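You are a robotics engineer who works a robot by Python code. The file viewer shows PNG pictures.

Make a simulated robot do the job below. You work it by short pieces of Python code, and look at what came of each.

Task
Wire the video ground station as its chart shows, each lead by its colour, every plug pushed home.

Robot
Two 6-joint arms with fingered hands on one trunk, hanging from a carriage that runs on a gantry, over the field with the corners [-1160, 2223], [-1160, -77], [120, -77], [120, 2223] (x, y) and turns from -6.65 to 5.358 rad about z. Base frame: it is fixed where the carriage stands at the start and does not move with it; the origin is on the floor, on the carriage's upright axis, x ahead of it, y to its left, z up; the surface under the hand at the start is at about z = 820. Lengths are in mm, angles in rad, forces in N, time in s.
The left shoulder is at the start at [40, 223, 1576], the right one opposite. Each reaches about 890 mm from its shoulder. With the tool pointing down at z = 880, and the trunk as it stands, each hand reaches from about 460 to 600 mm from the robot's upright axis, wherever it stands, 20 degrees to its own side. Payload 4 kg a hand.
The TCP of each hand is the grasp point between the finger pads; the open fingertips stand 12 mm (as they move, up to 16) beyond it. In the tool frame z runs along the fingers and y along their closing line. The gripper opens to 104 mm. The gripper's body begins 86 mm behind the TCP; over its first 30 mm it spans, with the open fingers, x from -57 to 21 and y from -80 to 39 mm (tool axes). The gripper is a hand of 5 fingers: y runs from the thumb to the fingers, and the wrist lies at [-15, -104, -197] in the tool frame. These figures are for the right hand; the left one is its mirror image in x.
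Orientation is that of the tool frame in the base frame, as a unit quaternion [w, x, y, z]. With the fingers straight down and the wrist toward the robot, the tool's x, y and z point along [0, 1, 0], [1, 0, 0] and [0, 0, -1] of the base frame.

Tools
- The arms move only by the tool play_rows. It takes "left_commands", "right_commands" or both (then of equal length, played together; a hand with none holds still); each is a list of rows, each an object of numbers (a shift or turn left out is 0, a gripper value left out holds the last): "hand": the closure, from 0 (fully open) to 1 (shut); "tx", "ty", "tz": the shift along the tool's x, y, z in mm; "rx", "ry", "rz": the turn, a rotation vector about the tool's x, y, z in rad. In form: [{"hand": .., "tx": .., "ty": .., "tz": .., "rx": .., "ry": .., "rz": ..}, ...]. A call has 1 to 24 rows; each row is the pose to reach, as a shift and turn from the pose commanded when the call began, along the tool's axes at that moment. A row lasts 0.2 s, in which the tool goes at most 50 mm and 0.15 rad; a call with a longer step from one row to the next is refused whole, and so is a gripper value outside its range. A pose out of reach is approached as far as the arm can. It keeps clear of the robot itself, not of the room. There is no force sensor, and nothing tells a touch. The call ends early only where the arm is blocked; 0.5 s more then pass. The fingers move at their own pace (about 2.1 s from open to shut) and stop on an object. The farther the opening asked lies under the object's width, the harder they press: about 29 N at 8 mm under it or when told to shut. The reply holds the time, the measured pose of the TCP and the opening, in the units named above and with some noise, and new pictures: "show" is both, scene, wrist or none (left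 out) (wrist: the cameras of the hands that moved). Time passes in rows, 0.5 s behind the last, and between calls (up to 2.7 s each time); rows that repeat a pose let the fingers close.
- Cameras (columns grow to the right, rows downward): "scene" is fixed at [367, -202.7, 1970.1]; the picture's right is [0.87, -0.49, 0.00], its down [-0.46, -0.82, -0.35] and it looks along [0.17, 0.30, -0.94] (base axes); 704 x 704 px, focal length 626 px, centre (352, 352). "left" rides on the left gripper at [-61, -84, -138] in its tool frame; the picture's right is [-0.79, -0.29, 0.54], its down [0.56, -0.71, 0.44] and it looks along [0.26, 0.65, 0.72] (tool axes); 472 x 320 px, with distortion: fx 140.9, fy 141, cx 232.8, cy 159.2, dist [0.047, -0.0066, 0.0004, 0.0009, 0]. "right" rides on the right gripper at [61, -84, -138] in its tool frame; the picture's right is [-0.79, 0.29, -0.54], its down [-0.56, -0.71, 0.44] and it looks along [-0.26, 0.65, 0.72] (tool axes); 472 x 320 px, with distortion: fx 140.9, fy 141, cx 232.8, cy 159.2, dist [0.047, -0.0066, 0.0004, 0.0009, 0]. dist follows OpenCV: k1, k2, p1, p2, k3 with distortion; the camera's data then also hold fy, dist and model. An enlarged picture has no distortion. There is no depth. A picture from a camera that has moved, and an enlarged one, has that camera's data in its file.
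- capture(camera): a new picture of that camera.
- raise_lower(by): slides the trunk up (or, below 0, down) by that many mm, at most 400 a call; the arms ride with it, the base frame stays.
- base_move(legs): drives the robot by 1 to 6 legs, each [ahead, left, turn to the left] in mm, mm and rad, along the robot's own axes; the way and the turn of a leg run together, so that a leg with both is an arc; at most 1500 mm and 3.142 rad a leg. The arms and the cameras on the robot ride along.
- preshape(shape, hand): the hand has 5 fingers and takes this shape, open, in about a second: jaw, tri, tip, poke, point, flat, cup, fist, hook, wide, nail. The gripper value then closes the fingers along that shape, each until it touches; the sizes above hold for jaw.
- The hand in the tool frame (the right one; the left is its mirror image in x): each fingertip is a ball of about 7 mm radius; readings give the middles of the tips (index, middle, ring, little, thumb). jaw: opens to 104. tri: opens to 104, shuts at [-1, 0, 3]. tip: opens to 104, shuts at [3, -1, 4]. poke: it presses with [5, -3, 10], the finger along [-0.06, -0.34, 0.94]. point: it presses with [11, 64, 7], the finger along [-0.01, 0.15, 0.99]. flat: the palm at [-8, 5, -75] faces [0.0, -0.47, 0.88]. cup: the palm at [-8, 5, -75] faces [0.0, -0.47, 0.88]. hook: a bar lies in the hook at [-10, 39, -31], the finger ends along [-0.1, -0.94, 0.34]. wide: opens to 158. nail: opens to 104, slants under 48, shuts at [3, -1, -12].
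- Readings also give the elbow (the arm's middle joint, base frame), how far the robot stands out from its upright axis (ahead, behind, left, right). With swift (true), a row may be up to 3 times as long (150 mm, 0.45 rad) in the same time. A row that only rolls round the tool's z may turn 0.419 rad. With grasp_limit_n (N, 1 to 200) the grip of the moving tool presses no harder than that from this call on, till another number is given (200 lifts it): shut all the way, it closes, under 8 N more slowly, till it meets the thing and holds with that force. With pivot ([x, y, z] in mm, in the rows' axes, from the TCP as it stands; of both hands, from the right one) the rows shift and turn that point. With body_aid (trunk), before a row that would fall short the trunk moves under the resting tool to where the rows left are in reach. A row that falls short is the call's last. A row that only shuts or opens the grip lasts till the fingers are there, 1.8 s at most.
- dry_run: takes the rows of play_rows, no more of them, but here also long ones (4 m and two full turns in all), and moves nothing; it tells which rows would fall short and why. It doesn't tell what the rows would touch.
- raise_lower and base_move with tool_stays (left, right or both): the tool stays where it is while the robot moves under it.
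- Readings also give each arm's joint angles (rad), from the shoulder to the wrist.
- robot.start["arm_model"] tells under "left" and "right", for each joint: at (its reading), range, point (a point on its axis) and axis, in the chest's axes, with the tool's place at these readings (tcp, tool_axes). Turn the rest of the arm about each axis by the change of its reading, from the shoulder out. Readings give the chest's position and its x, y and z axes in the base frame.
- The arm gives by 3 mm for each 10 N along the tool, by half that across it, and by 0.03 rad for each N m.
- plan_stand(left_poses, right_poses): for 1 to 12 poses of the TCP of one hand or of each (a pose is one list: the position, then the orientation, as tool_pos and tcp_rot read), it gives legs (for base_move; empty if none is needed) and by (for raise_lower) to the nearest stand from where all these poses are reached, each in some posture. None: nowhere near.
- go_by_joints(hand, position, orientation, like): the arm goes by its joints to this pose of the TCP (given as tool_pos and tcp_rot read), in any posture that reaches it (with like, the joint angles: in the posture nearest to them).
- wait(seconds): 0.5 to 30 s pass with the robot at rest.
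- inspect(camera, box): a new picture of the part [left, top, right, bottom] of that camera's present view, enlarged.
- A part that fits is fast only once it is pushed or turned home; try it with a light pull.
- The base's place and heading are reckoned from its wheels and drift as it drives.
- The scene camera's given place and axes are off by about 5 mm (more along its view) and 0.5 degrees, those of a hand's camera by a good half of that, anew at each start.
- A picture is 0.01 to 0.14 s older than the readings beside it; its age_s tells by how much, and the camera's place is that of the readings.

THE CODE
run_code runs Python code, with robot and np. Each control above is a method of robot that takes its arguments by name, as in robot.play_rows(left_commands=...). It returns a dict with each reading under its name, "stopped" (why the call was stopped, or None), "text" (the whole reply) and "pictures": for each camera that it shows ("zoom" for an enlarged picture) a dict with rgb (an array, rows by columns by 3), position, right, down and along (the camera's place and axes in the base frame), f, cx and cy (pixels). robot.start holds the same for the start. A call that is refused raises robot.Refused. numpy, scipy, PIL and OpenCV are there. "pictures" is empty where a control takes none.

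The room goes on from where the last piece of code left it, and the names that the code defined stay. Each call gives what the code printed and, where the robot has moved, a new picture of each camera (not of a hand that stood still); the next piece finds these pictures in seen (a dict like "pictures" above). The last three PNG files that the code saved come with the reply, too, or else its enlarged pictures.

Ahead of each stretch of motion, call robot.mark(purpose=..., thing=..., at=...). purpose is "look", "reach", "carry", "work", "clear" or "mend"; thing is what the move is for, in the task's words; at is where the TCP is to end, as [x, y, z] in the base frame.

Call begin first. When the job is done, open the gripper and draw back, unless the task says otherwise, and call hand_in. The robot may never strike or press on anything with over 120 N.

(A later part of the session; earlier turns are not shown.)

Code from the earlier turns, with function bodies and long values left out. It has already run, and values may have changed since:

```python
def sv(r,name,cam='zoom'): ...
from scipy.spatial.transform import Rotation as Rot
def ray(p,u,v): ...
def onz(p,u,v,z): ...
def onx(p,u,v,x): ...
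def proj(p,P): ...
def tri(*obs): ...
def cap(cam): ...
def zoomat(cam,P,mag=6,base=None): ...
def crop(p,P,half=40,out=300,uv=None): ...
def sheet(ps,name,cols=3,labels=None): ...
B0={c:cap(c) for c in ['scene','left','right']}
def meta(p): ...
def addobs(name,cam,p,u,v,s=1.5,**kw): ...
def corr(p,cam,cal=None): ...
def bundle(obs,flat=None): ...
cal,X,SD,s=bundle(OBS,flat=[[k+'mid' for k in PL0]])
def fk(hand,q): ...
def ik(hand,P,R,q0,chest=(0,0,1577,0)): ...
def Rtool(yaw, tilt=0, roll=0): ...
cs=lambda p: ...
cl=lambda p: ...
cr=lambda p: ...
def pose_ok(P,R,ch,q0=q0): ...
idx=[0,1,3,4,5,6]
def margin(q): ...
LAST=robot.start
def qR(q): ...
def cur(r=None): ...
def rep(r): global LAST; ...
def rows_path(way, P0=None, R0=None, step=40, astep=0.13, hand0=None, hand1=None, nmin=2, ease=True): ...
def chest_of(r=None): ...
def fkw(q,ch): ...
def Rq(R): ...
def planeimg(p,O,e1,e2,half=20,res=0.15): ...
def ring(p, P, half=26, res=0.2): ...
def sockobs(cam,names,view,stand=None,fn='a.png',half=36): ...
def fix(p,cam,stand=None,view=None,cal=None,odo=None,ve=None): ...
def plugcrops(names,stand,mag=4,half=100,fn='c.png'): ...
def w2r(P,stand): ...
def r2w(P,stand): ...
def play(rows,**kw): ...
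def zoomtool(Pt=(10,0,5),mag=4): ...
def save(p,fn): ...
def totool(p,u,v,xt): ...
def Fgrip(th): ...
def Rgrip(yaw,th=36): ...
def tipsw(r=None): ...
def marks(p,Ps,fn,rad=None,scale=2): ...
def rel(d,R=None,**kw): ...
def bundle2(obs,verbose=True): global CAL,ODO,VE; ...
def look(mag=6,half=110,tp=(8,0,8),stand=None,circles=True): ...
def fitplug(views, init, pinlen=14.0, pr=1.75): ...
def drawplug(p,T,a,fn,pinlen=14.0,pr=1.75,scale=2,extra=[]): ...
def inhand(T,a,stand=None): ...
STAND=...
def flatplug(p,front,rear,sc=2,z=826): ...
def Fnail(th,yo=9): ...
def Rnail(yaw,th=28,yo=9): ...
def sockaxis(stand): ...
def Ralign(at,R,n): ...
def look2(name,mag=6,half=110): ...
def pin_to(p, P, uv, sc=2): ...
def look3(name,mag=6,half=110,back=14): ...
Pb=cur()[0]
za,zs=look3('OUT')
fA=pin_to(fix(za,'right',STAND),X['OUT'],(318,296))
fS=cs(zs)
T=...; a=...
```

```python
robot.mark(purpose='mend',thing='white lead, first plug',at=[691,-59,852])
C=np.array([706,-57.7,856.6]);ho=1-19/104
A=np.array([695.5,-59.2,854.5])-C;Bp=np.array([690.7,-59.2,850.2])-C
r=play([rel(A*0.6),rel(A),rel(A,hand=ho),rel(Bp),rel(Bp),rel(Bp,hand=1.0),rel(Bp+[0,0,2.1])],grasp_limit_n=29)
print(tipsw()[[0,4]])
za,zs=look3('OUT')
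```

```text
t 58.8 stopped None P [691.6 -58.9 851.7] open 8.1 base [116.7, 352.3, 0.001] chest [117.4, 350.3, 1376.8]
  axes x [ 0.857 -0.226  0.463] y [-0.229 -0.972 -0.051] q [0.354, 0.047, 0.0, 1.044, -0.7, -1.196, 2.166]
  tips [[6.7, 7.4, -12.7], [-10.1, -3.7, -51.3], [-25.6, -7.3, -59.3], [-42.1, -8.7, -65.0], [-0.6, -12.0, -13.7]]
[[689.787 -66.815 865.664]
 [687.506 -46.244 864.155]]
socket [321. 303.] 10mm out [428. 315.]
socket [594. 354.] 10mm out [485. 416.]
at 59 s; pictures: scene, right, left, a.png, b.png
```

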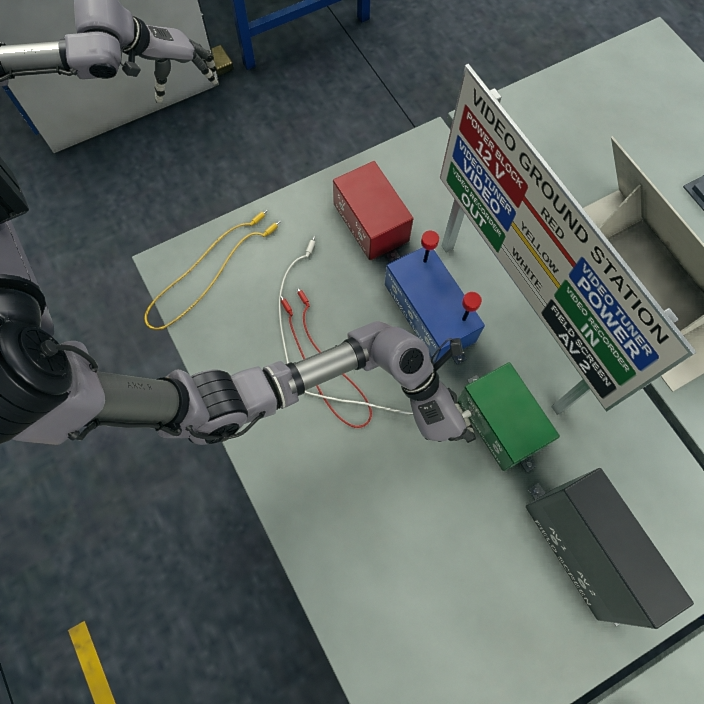

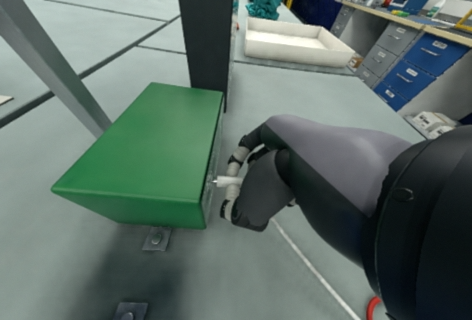

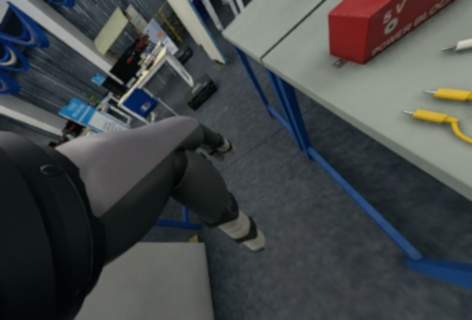

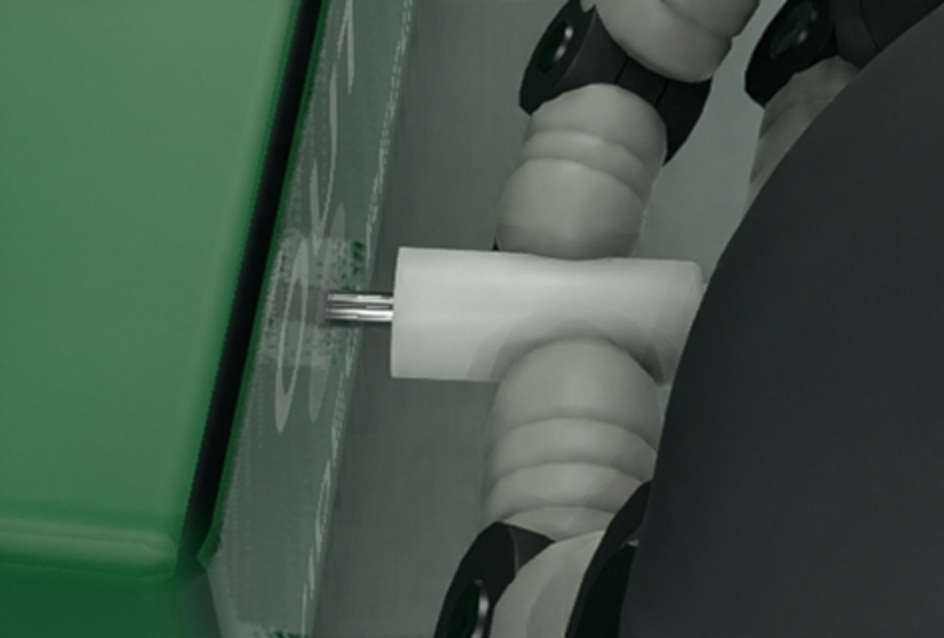

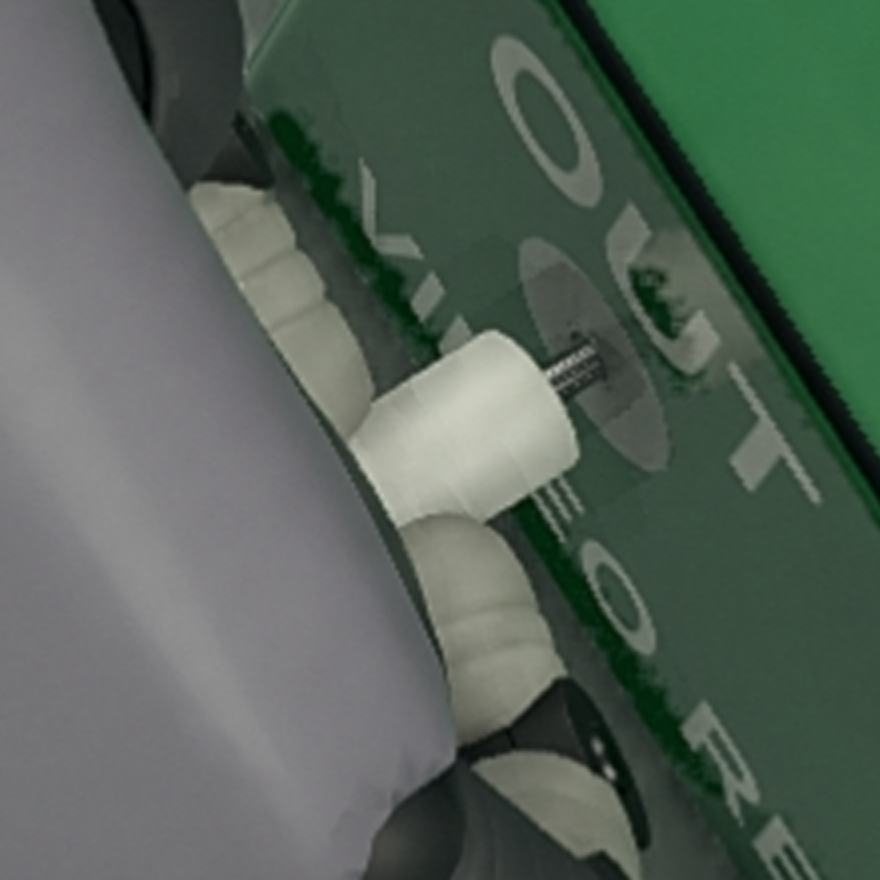

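```python
fA=pin_to(fix(za,'right',STAND),X['OUT'],(326,307));fS=cs(zs)
T,a=fitplug([(fA,{'front':[(397,311)],'edge':[(401,247),(490,251),(690,261),(395,376),(490,380),(655,387)],'axis':[(330,307),(390,309)]},2),(fS,{'axis':[(594,355),(552,382)],'edge':[(488,331),(378,399),(576,463),(490,518)]},2)],[714,-59,865,0,0])
print('tip - socket',(T-X['OUT']).round(2),'barrel mid offset',(T-26*a-X['OUT']).round(2))
inhand(T,a)
drawplug(fA,T,a,'a.png');drawplug(fS,T,a,'b.png')
```

```text
view shift [ 0.54 -0.21  0.17]
fit rms 0.07 tip [714.7 -58.6 864.9] yaw,pitch [ 3.4 -0.3]
tip - socket [ 5.69  0.27 -0.17] barrel mid offset [-20.26  -1.28  -0.04]
index behind tip 27.4 offset (world axes) [ 0.6 -9.7  0.6]
thumb behind tip 28.4 offset (world axes) [-0.7 11.  -0.9]
tool [26.7 -9.7 -0.4] [ 0.839 -0.287  0.462]
at 59 s; pictures: a.png, b.png
```

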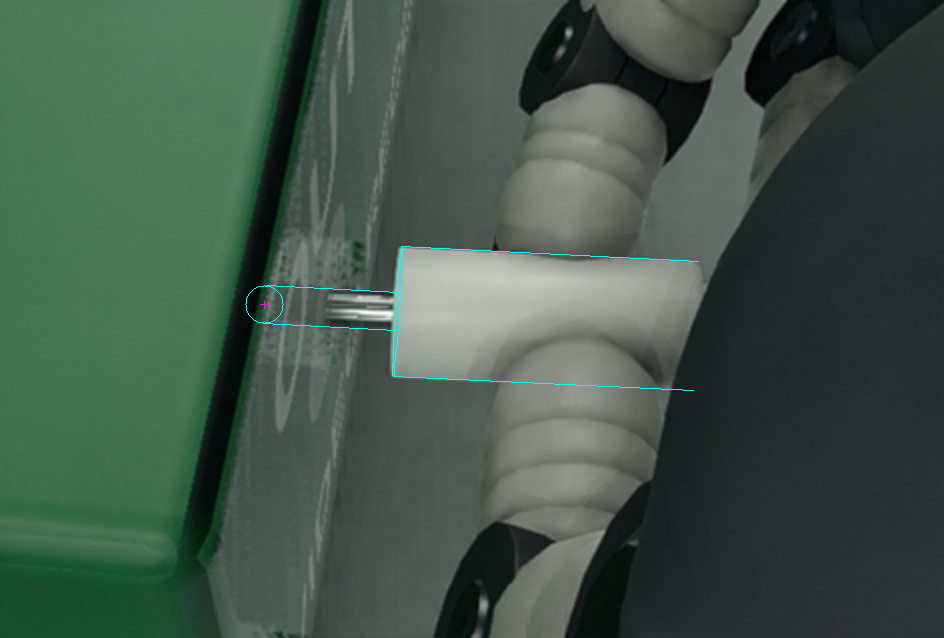

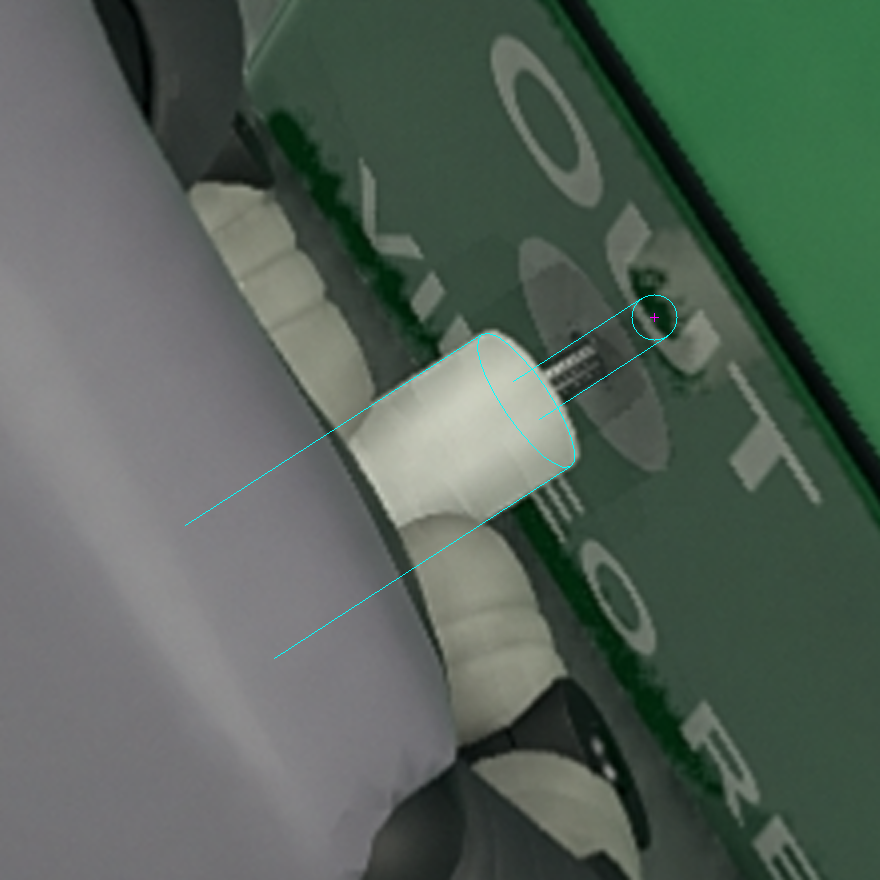

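```python
robot.mark(purpose='work',thing='white lead, first plug, into recorder OUT',at=[699,-58,852])
Pb=cur()[0]
def pushrows(x0,y0,z0,L,load=6.0,n=4,ky=0.22,kz=0.24):
    rows=[]
    for x in np.linspace(0,L,n+1)[1:]:
        c=min(x,load);rows.append(rel([x0+x,y0+ky*c,z0+kz*c]))
    return rows
r=play([rel([0,1.7,0])]+pushrows(0,1.7,0,12))
print(cur()[0]-Pb)
za,zs=look3('OUT')
```

```text
t 60.1 stopped None P [692.4 -60.7 851.6] open 5.5 base [116.5, 352.3, 0.001] chest [113.9, 350.8, 1378.3]
  axes x [ 0.858 -0.233  0.458] y [-0.237 -0.97  -0.048] q [0.38, 0.044, 0.0, 1.007, -0.709, -1.196, 2.176]
  tips [[6.7, 7.4, -12.7], [-10.1, -3.3, -58.8], [-27.5, -4.8, -65.2], [-42.6, -8.0, -70.5], [-1.6, -10.7, -14.1]]
[ 0.8 -1.8 -0.1]
socket [317. 306.] 10mm out [427. 317.]
socket [594. 354.] 10mm out [485. 416.]
at 60 s; pictures: scene, left, a.png, b.png
```

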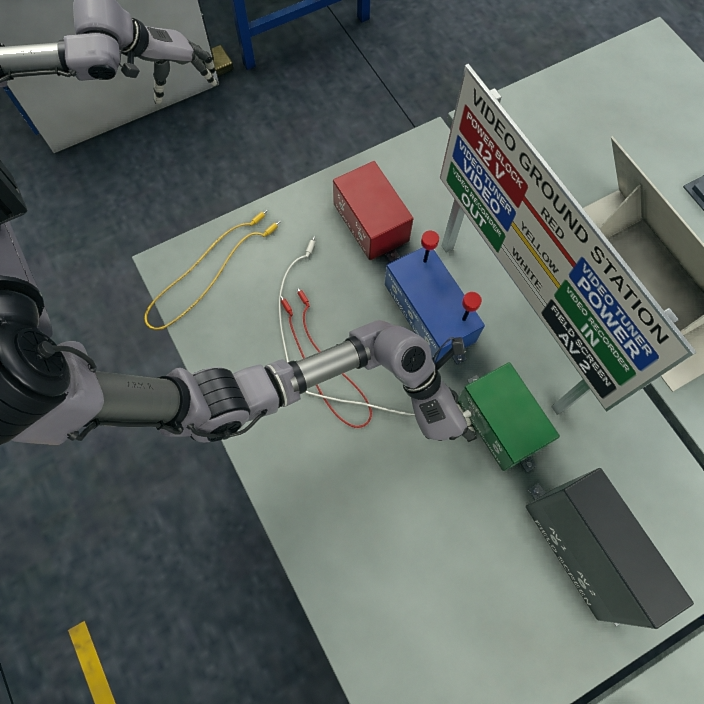

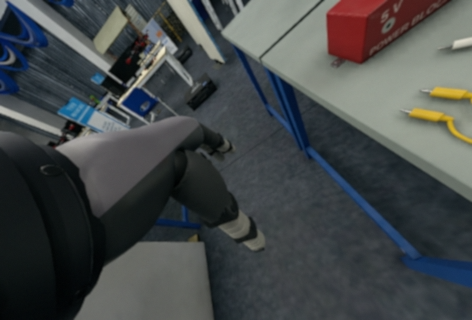

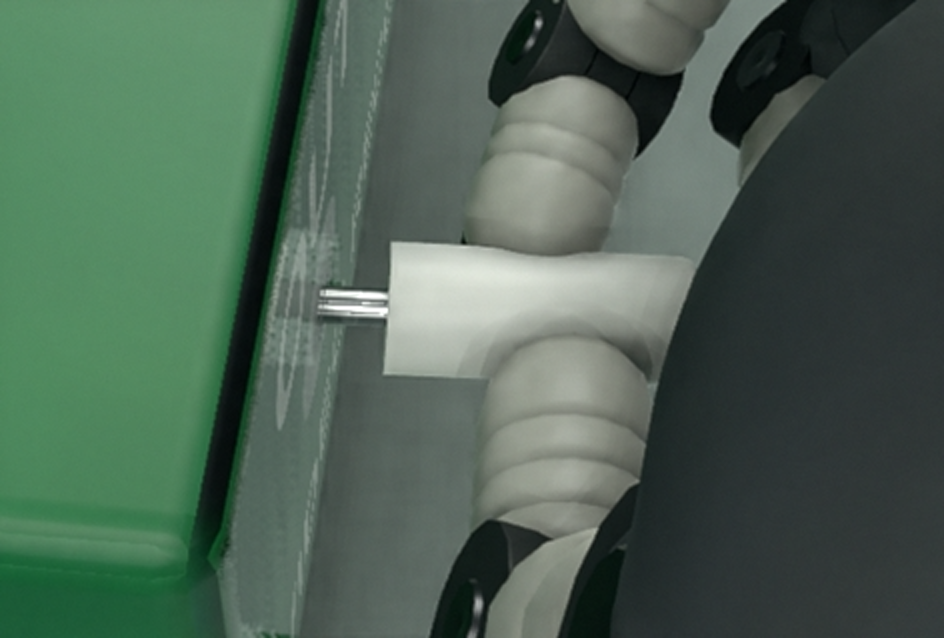

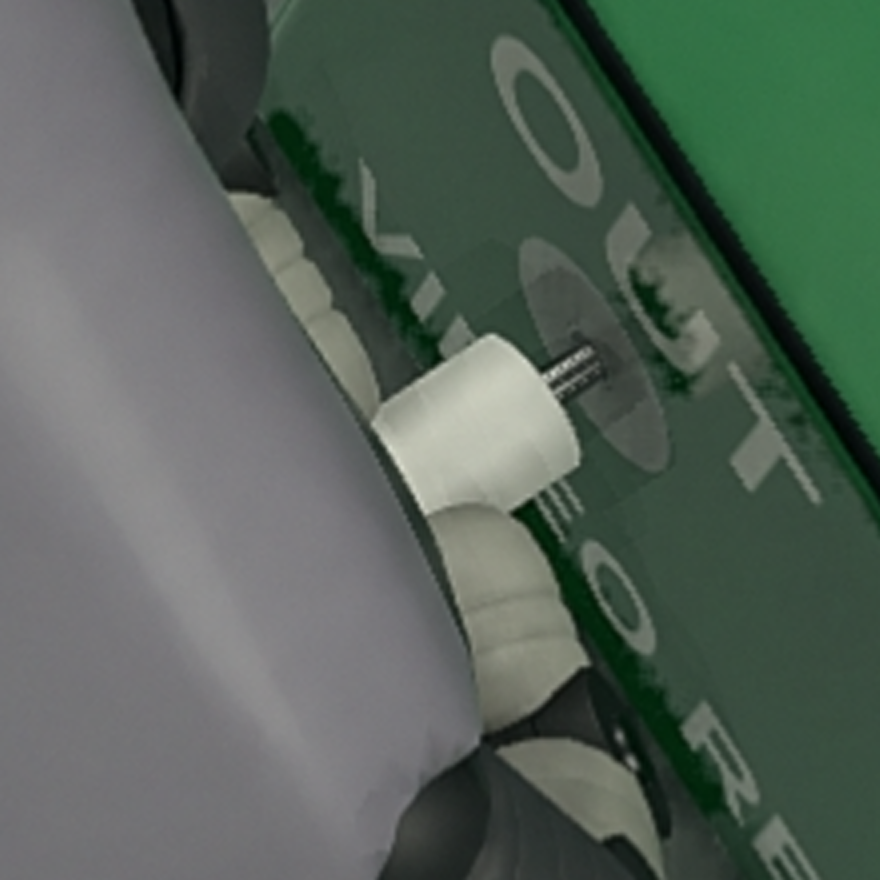

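```python
Rc=np.array([[0.857,-0.226,0.463],[-0.229,-0.972,-0.051],[0,0,0]]);Rc[2]=np.cross(Rc[0],Rc[1]);U,_,Vt=np.linalg.svd(Rc.T);Rc=U@Vt
ch0=np.array([117.4,350.5,1377.7,0])
data={'free1':([674.5,-59.6,856.0],[0.3,0.047,0,1.136,-0.691,-1.223,2.142]),
'slide':([701.5,-59.1,855.3],[0.389,0.044,0,1.002,-0.705,-1.189,2.171]),
'regrip':([686.5,-58.4,854.4],[0.339,0.045,0,1.075,-0.698,-1.206,2.155]),
'A':([698,-59,854.4],[0.368,0.047,0,1.031,-0.7,-1.199,2.164]),'B':([706,-57.7,856.6],[0.387,0.044,0,1.004,-0.705,-1.197,2.171]),
'C':([690.7,-59.2,852.3],[0.354,0.047,0,1.044,-0.7,-1.196,2.166]),'D':([702.7,-56.2,853.7],[0.38,0.044,0,1.007,-0.709,-1.196,2.176])}
def jac(q,ch):
    p0,R0=fkw(q,ch);J=[]
    for i in idx:
        d=np.array(q,float);d[i]+=1e-5;p,R=fkw(d,ch);J.append(np.r_[(p-p0)/1e-5,Rot.from_matrix(R@R0.T).as_rotvec()/1e-5])
    return np.array(J).T
for k,(Pc,qm) in data.items():
    q,e,_=ik('right',Pc,Rc,qm,ch0);print(k,((np.array(qm)-q)[idx]*1000).round(1))
J=jac(data['D'][1],ch0);print(J.round(2))
print(LAST['chest axes'],LAST['chest position'],LAST['left_tool_pos'],LAST['left_joint angles'])
```

```text
free1 [ 0.4  0.5 -2.5 -2.2  2.4  2.3]
slide [-2.7  0.7  2.9 -0.4 -1.3  0.4]
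regrip [-0.9  1.9  0.7  0.3  1.  -0.9]
A [-11.7   3.7  16.7   3.6  -8.5  -4.6]
B [-19.7   3.6  23.6   3.6 -11.4  -3.1]
C [-1.4  2.8 -0.   1.  -1.1  0.8]
D [-16.1   6.1  19.9   3.1 -12.2  -2.2]
[[ 525.07  -69.8   223.92  -26.94  206.53   23.38]
 [   0.   -687.25   12.09  113.32   70.67  -19.09]
 [ 538.25  174.78  385.02 -159.87   44.46   23.62]
 [   0.     -0.93   -0.02    0.98    0.11    0.22]
 [  -1.     -0.     -1.     -0.02   -0.73   -0.64]
 [  -0.     -0.37    0.04   -0.18    0.67   -0.74]]
[[1.0, 0.001, -0.0022], [-0.001, 1.0, -0.0006], [0.0022, 0.0006, 1.0]] [113.9, 350.8, 1378.3] [534.0, 783.2, 968.4] [-0.333, 0.901, 0.0, 2.093, 0.548, -0.991, 0.485]
at 60 s; pictures: none, as the robot has not moved
```

```python
Pb=cur()[0]
r=play([rel([0,y,0]) for y in (1,2,2.8,3.5)])
print(cur()[0]-Pb)
za,zs=look3('OUT')
```

```text
t 61.1 stopped None P [694.6 -58.3 853.1] open 5.7 base [116.7, 352.3, 0.001] chest [116.7, 350.2, 1378.7]
  axes x [ 0.858 -0.23   0.458] y [-0.236 -0.971 -0.046] q [0.382, 0.038, 0.0, 1.007, -0.712, -1.197, 2.18]
  tips [[7.2, 8.0, -11.8], [-10.1, -3.3, -58.8], [-27.5, -4.7, -65.9], [-42.7, -8.2, -71.1], [-0.8, -10.1, -13.3]]
[2.2 2.4 1.5]
socket [325. 303.] 10mm out [433. 314.]
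socket [594. 354.] 10mm out [485. 416.]
at 61 s; pictures: scene, a.png, b.png
```

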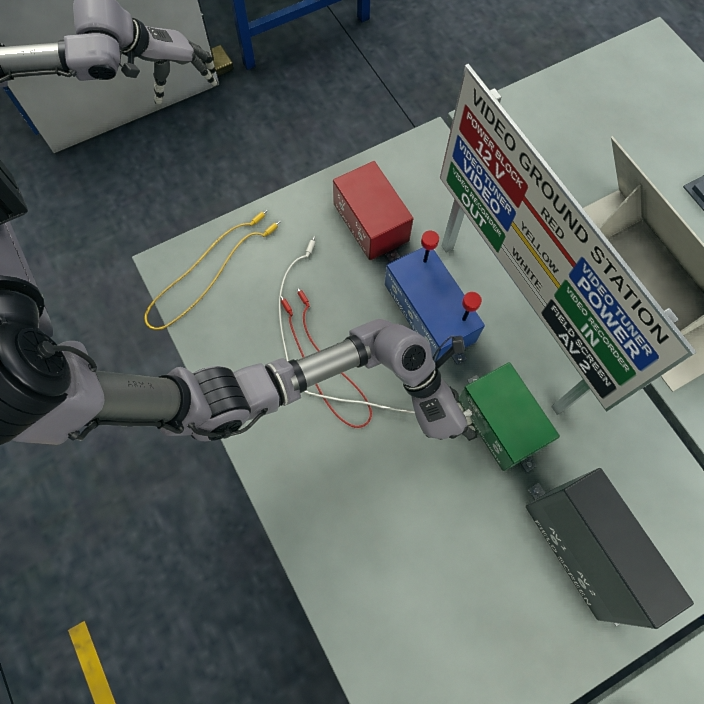

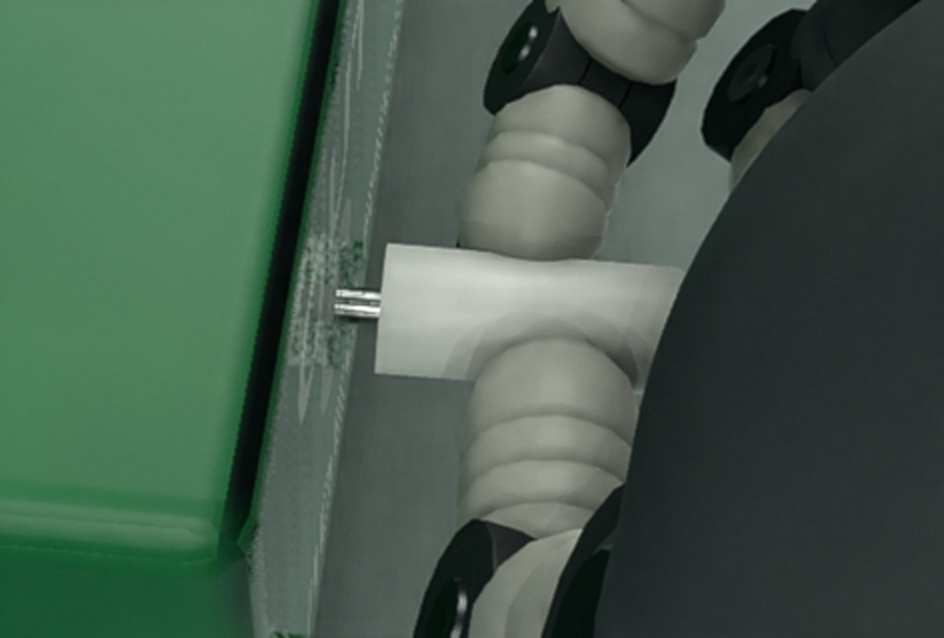

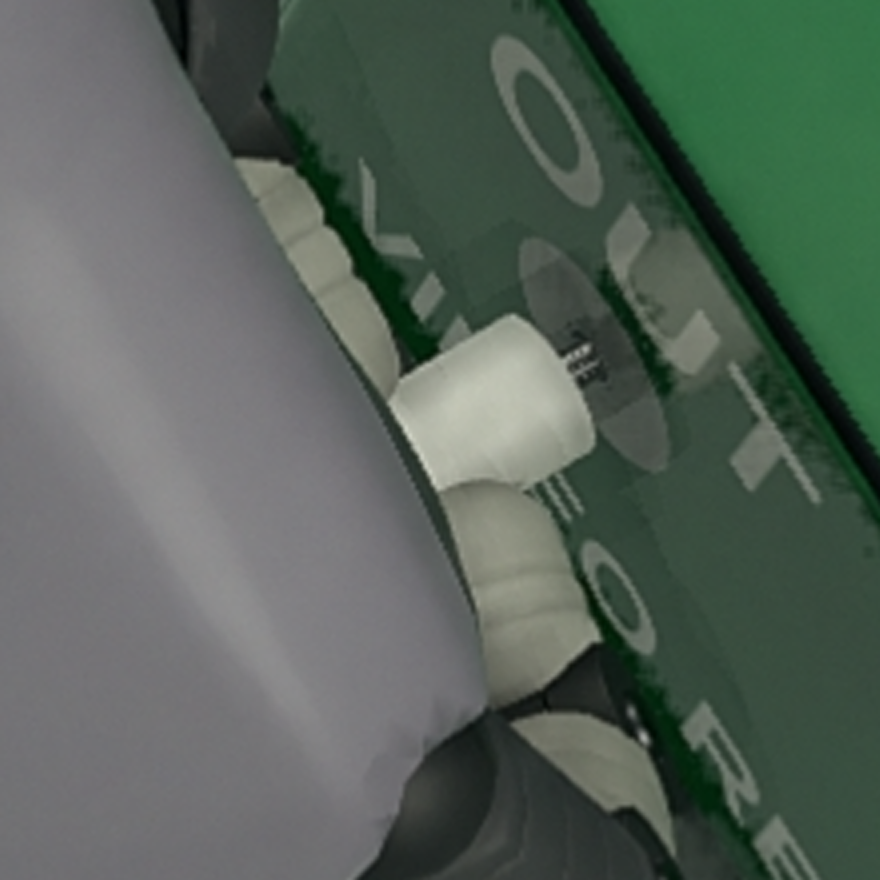

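```python
fA=pin_to(fix(za,'right',STAND),X['OUT'],(333,302));fS=cs(zs)
T,a=fitplug([(fA,{'front':[(381,308)],'edge':[(389,243),(460,248),(678,268),(378,373),(470,380),(635,392)],'axis':[(337,302),(378,306)]},2),(fS,{'axis':[(592,356),(566,370)],'edge':[(510,315),(405,376),(591,450),(535,485)]},2)],[714,-59,865,0,0])
print('tip - socket',(T-X['OUT']).round(2),'barrel mid offset',(T-26*a-X['OUT']).round(2))
inhand(T,a)
drawplug(fA,T,a,'a.png');drawplug(fS,T,a,'b.png')
print(LAST['chest axes'],LAST['chest position'])
q,e,_=ik('right',[702.7,-52.7,853.7],Rc,LAST['right_joint angles'],ch0);print(((np.array(LAST['right_joint angles'])-q)[idx]*1000).round(1))
```

```text
view shift [ 0.73  0.17 -0.04]
fit rms 0.07 tip [716.8 -58.7 865.1] yaw,pitch [1.9 1.5]
tip - socket [7.79 0.26 0.06] barrel mid offset [-18.19  -0.61  -0.6 ]
index behind tip 25.5 offset (world axes) [  0.3 -10.5   2. ]
thumb behind tip 28.1 offset (world axes) [-0.3  9.1  0.6]
tool [25.5 -8.9  0.1] [ 0.861 -0.27   0.43 ]
[[1.0, 0.0014, -0.0018], [-0.0014, 1.0, -0.0009], [0.0018, 0.0009, 1.0]] [116.7, 350.2, 1378.7]
[-13.2   6.5  18.3   6.3 -10.3  -0.6]
at 61 s; pictures: a.png, b.png
```

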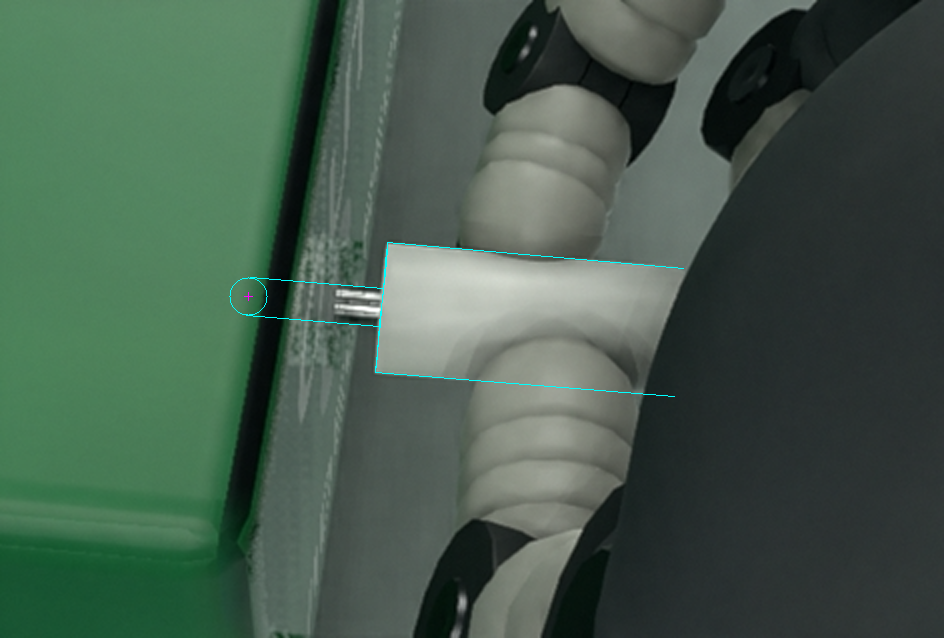

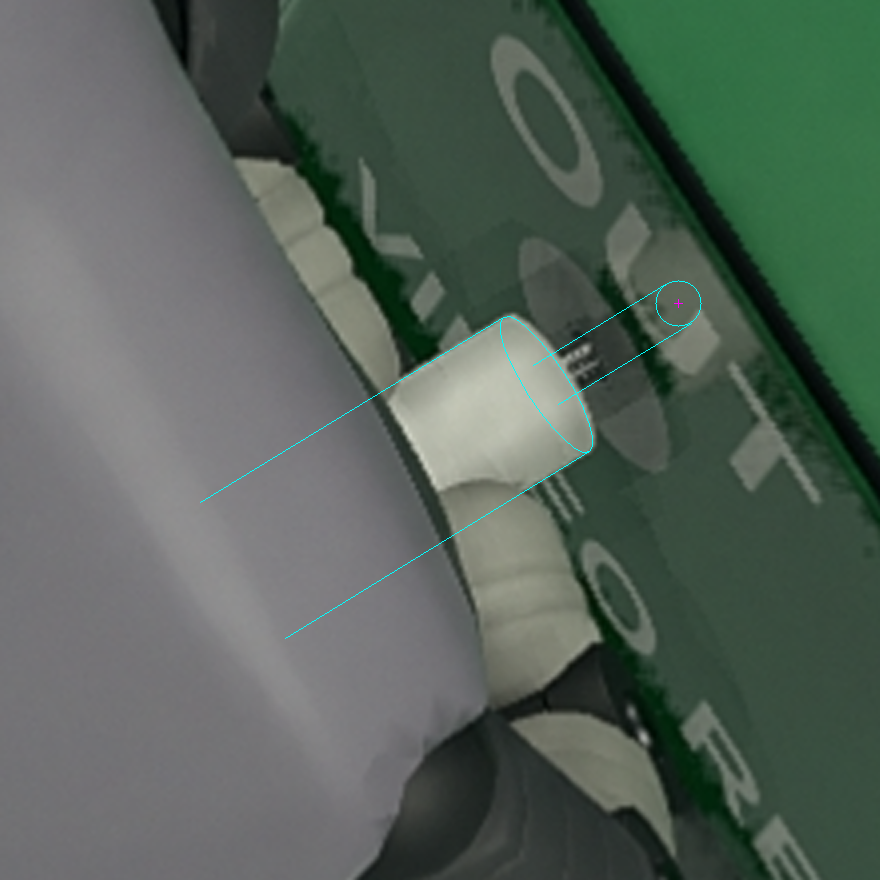

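```python
PM=np.array([3.2,-2.5,-12.3])
def relp(d,yaw=0,pitch=0,R=None,piv=None,**kw):
    # shift of the pinch (base axes) and turn about it
    R=cur()[1] if R is None else R;piv=PM if piv is None else piv
    Q=Rot.from_euler('yz',[-pitch,yaw],degrees=True).as_matrix()
    t=R.T@(np.array(d,float)+R@piv-Q@R@piv);rv=Rot.from_matrix(R.T@Q@R).as_rotvec()
    return dict(tx=float(t[0]),ty=float(t[1]),tz=float(t[2]),rx=float(rv[0]),ry=float(rv[1]),rz=float(rv[2]),**kw)
Pb=cur()[0]
r=play([relp([1,0.6,0.3],-1.5),relp([3,0.9,0.4],-3),relp([5,1.1,0.6],-3),relp([7,1.4,0.8],-3)])
print(cur()[0]-Pb)
za,zs=look3('OUT')
```

```text
t 62.0 stopped None P [697.7 -57.7 852.2] open 7.1 base [116.6, 352.3, 0.001] chest [115.2, 350.6, 1377.5]
  axes x [ 0.846 -0.275  0.457] y [-0.286 -0.957 -0.046] q [0.422, 0.03, 0.0, 0.944, -0.73, -1.218, 2.234]
  tips [[6.9, 9.4, -12.4], [-10.1, -3.3, -58.8], [-27.5, -4.7, -65.9], [-42.7, -8.2, -71.1], [-1.8, -10.0, -14.5]]
[ 3.1  0.6 -0.9]
socket [322. 315.] 10mm out [431. 321.]
socket [594. 354.] 10mm out [485. 416.]
at 62 s; pictures: scene, right, a.png, b.png
```

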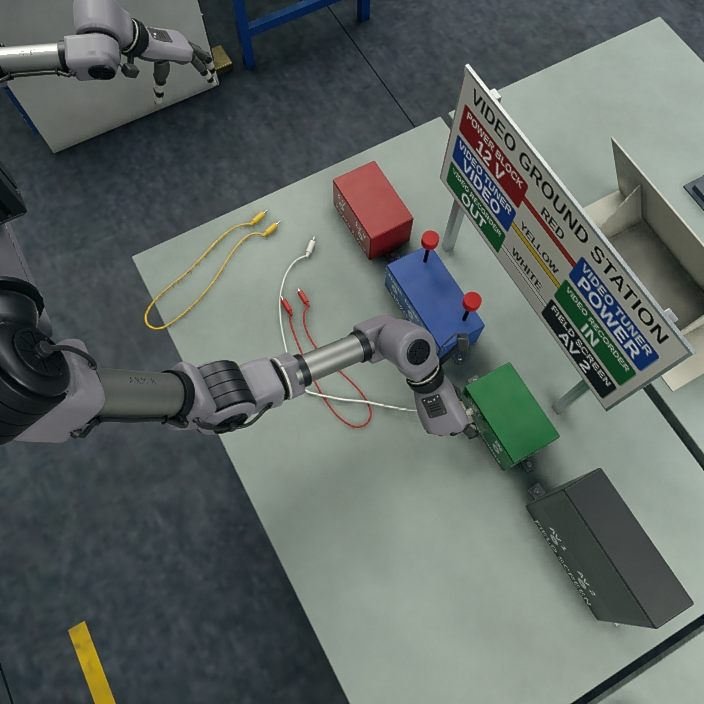

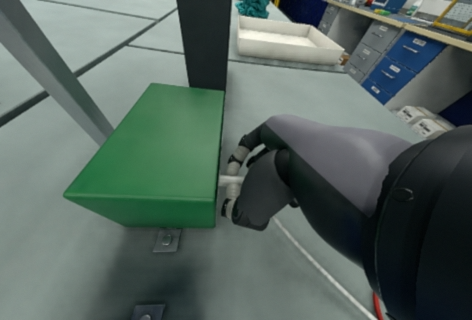

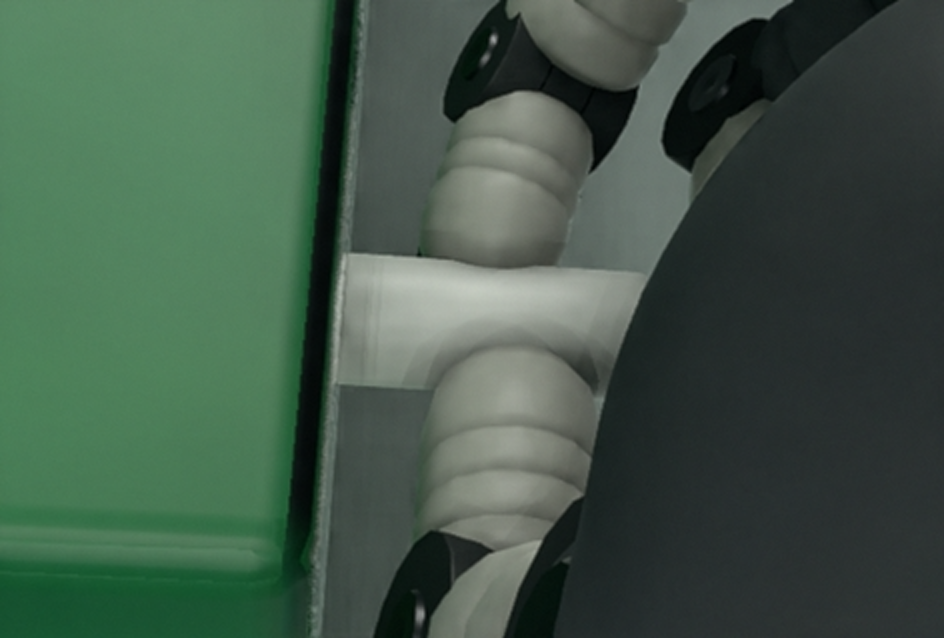

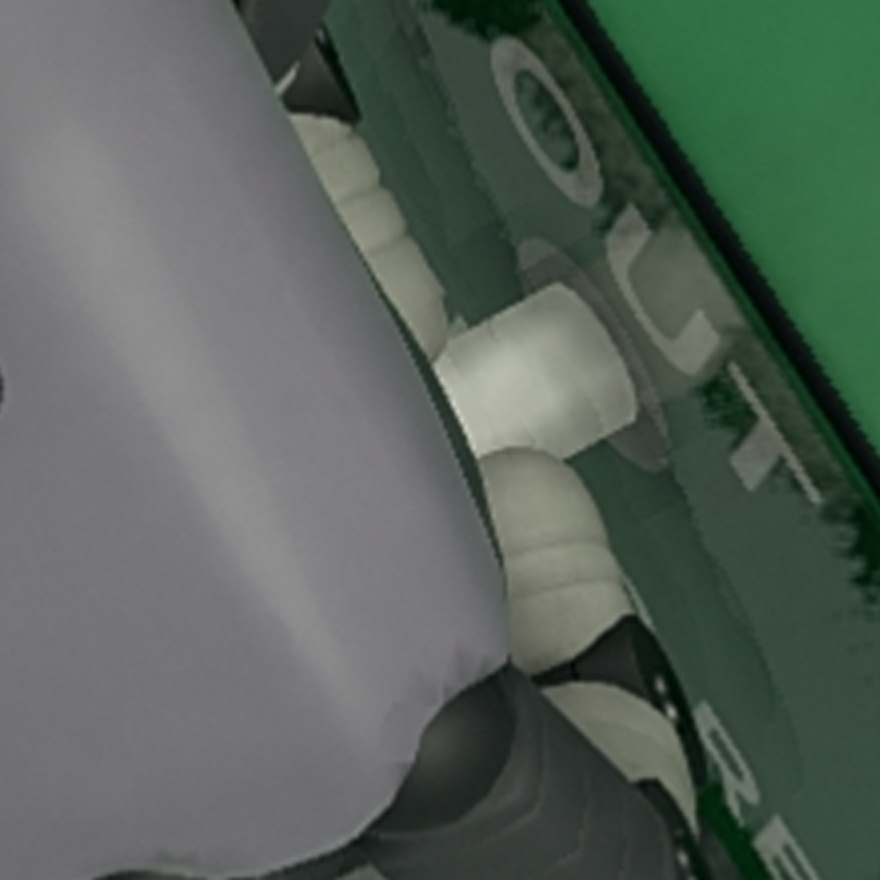

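```python
robot.mark(purpose='work',thing='white plug in recorder OUT, light pull',at=[695,-58,852])
U_=np.array([-12,-6.6,-2.2])
Pb=cur()[0]
r=play([rel(U_*0.5),rel(U_),rel(U_+[-3,-0.5,-0.3])])
print(cur()[0]-Pb)
za,zs=look3('OUT')
```

```text
t 62.9 stopped None P [698.  -58.8 853.1] open 6.5 base [116.9, 352.3, 0.001] chest [117.8, 350.1, 1377.1]
  axes x [ 0.843 -0.269  0.465] y [-0.277 -0.96  -0.053] q [0.393, 0.038, 0.0, 0.988, -0.716, -1.215, 2.22]
  tips [[6.5, 8.4, -13.5], [-10.1, -3.3, -58.8], [-27.5, -4.7, -65.9], [-42.7, -8.2, -71.1], [0.2, -11.1, -13.7]]
[ 0.3 -1.1  0.9]
socket [321. 312.] 10mm out [427. 318.]
socket [594. 354.] 10mm out [485. 416.]
at 63 s; pictures: scene, left, a.png, b.png
```

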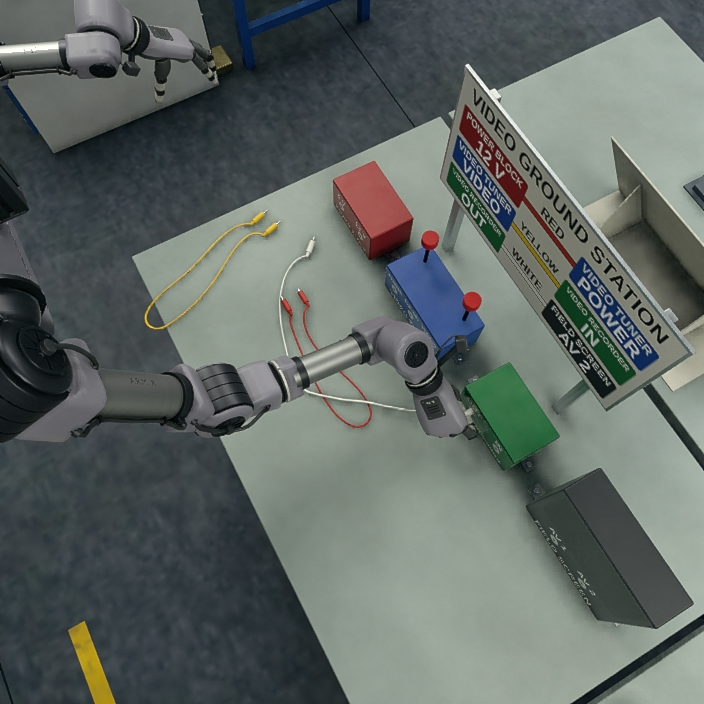

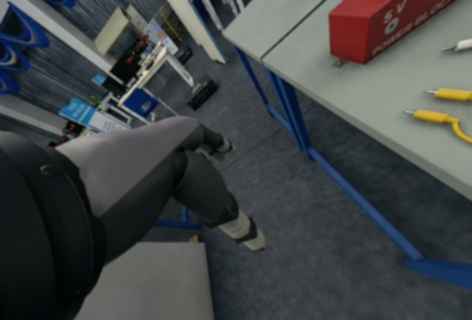

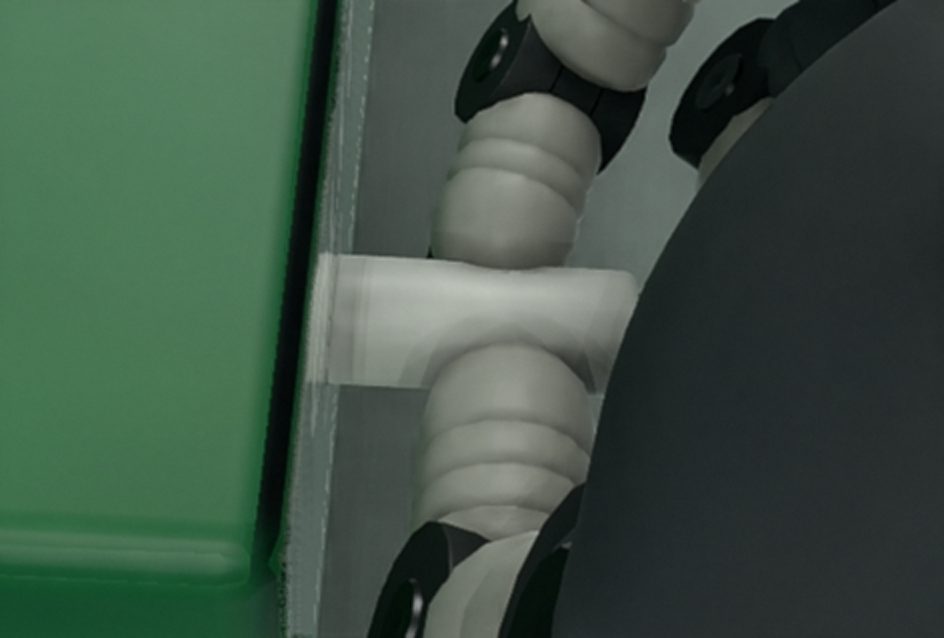

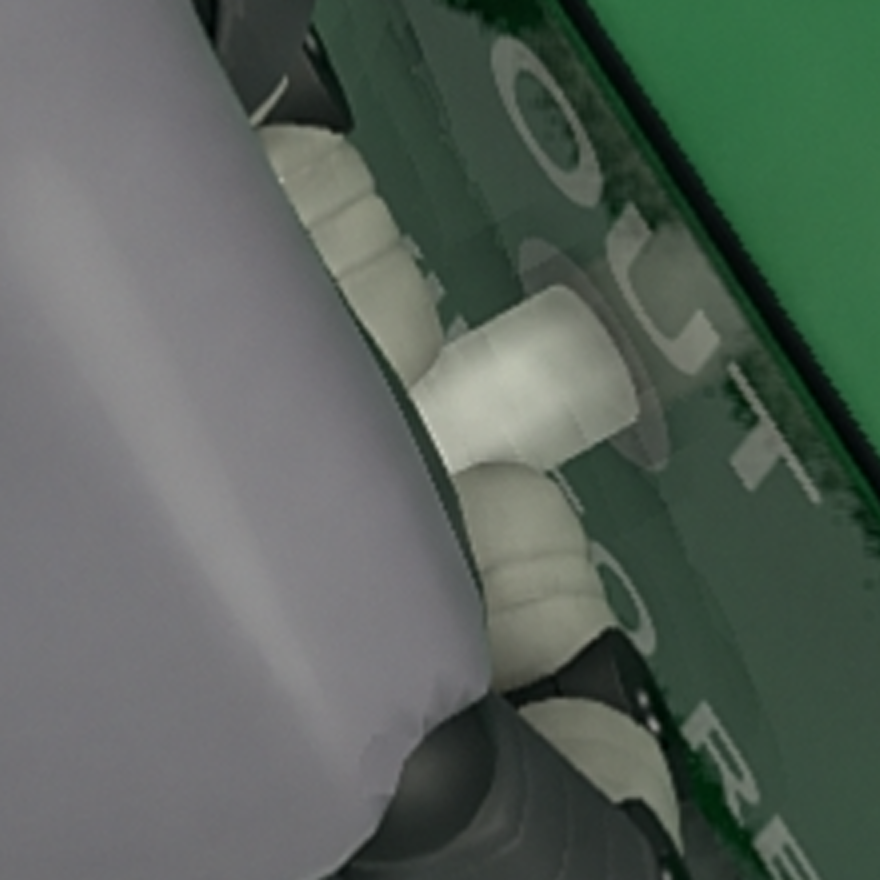

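```python
def sceneat(P,half=110,out=440):
    z=zoomat('scene',P,6,cs(B0['scene']));return crop(z,None,half,out,uv=proj(cs(z),P))
Q=onz(cs(B0['scene']),311,247,826);print(Q)
zW=sceneat(Q);marks(cs(zW),[],'a.png')
P,R=cur();Cw=r2w(P+R@np.array([61,-84,-138]),STAND);print(Cw)
zC=sceneat(Cw,130);marks(cs(zC),[Cw,Cw+[10,0,0],Cw+[20,0,0],Cw+[20,20,0],Cw+[20,-20,0]],'b.png')
zR=sceneat(onz(cs(B0['scene']),295,303,826),160);marks(cs(zR),[],'c.png')
```

```text
[618.306 408.667 826.   ]
[ 707.402   13.838 1007.877]
at 63 s; pictures: a.png, b.png, c.png
```

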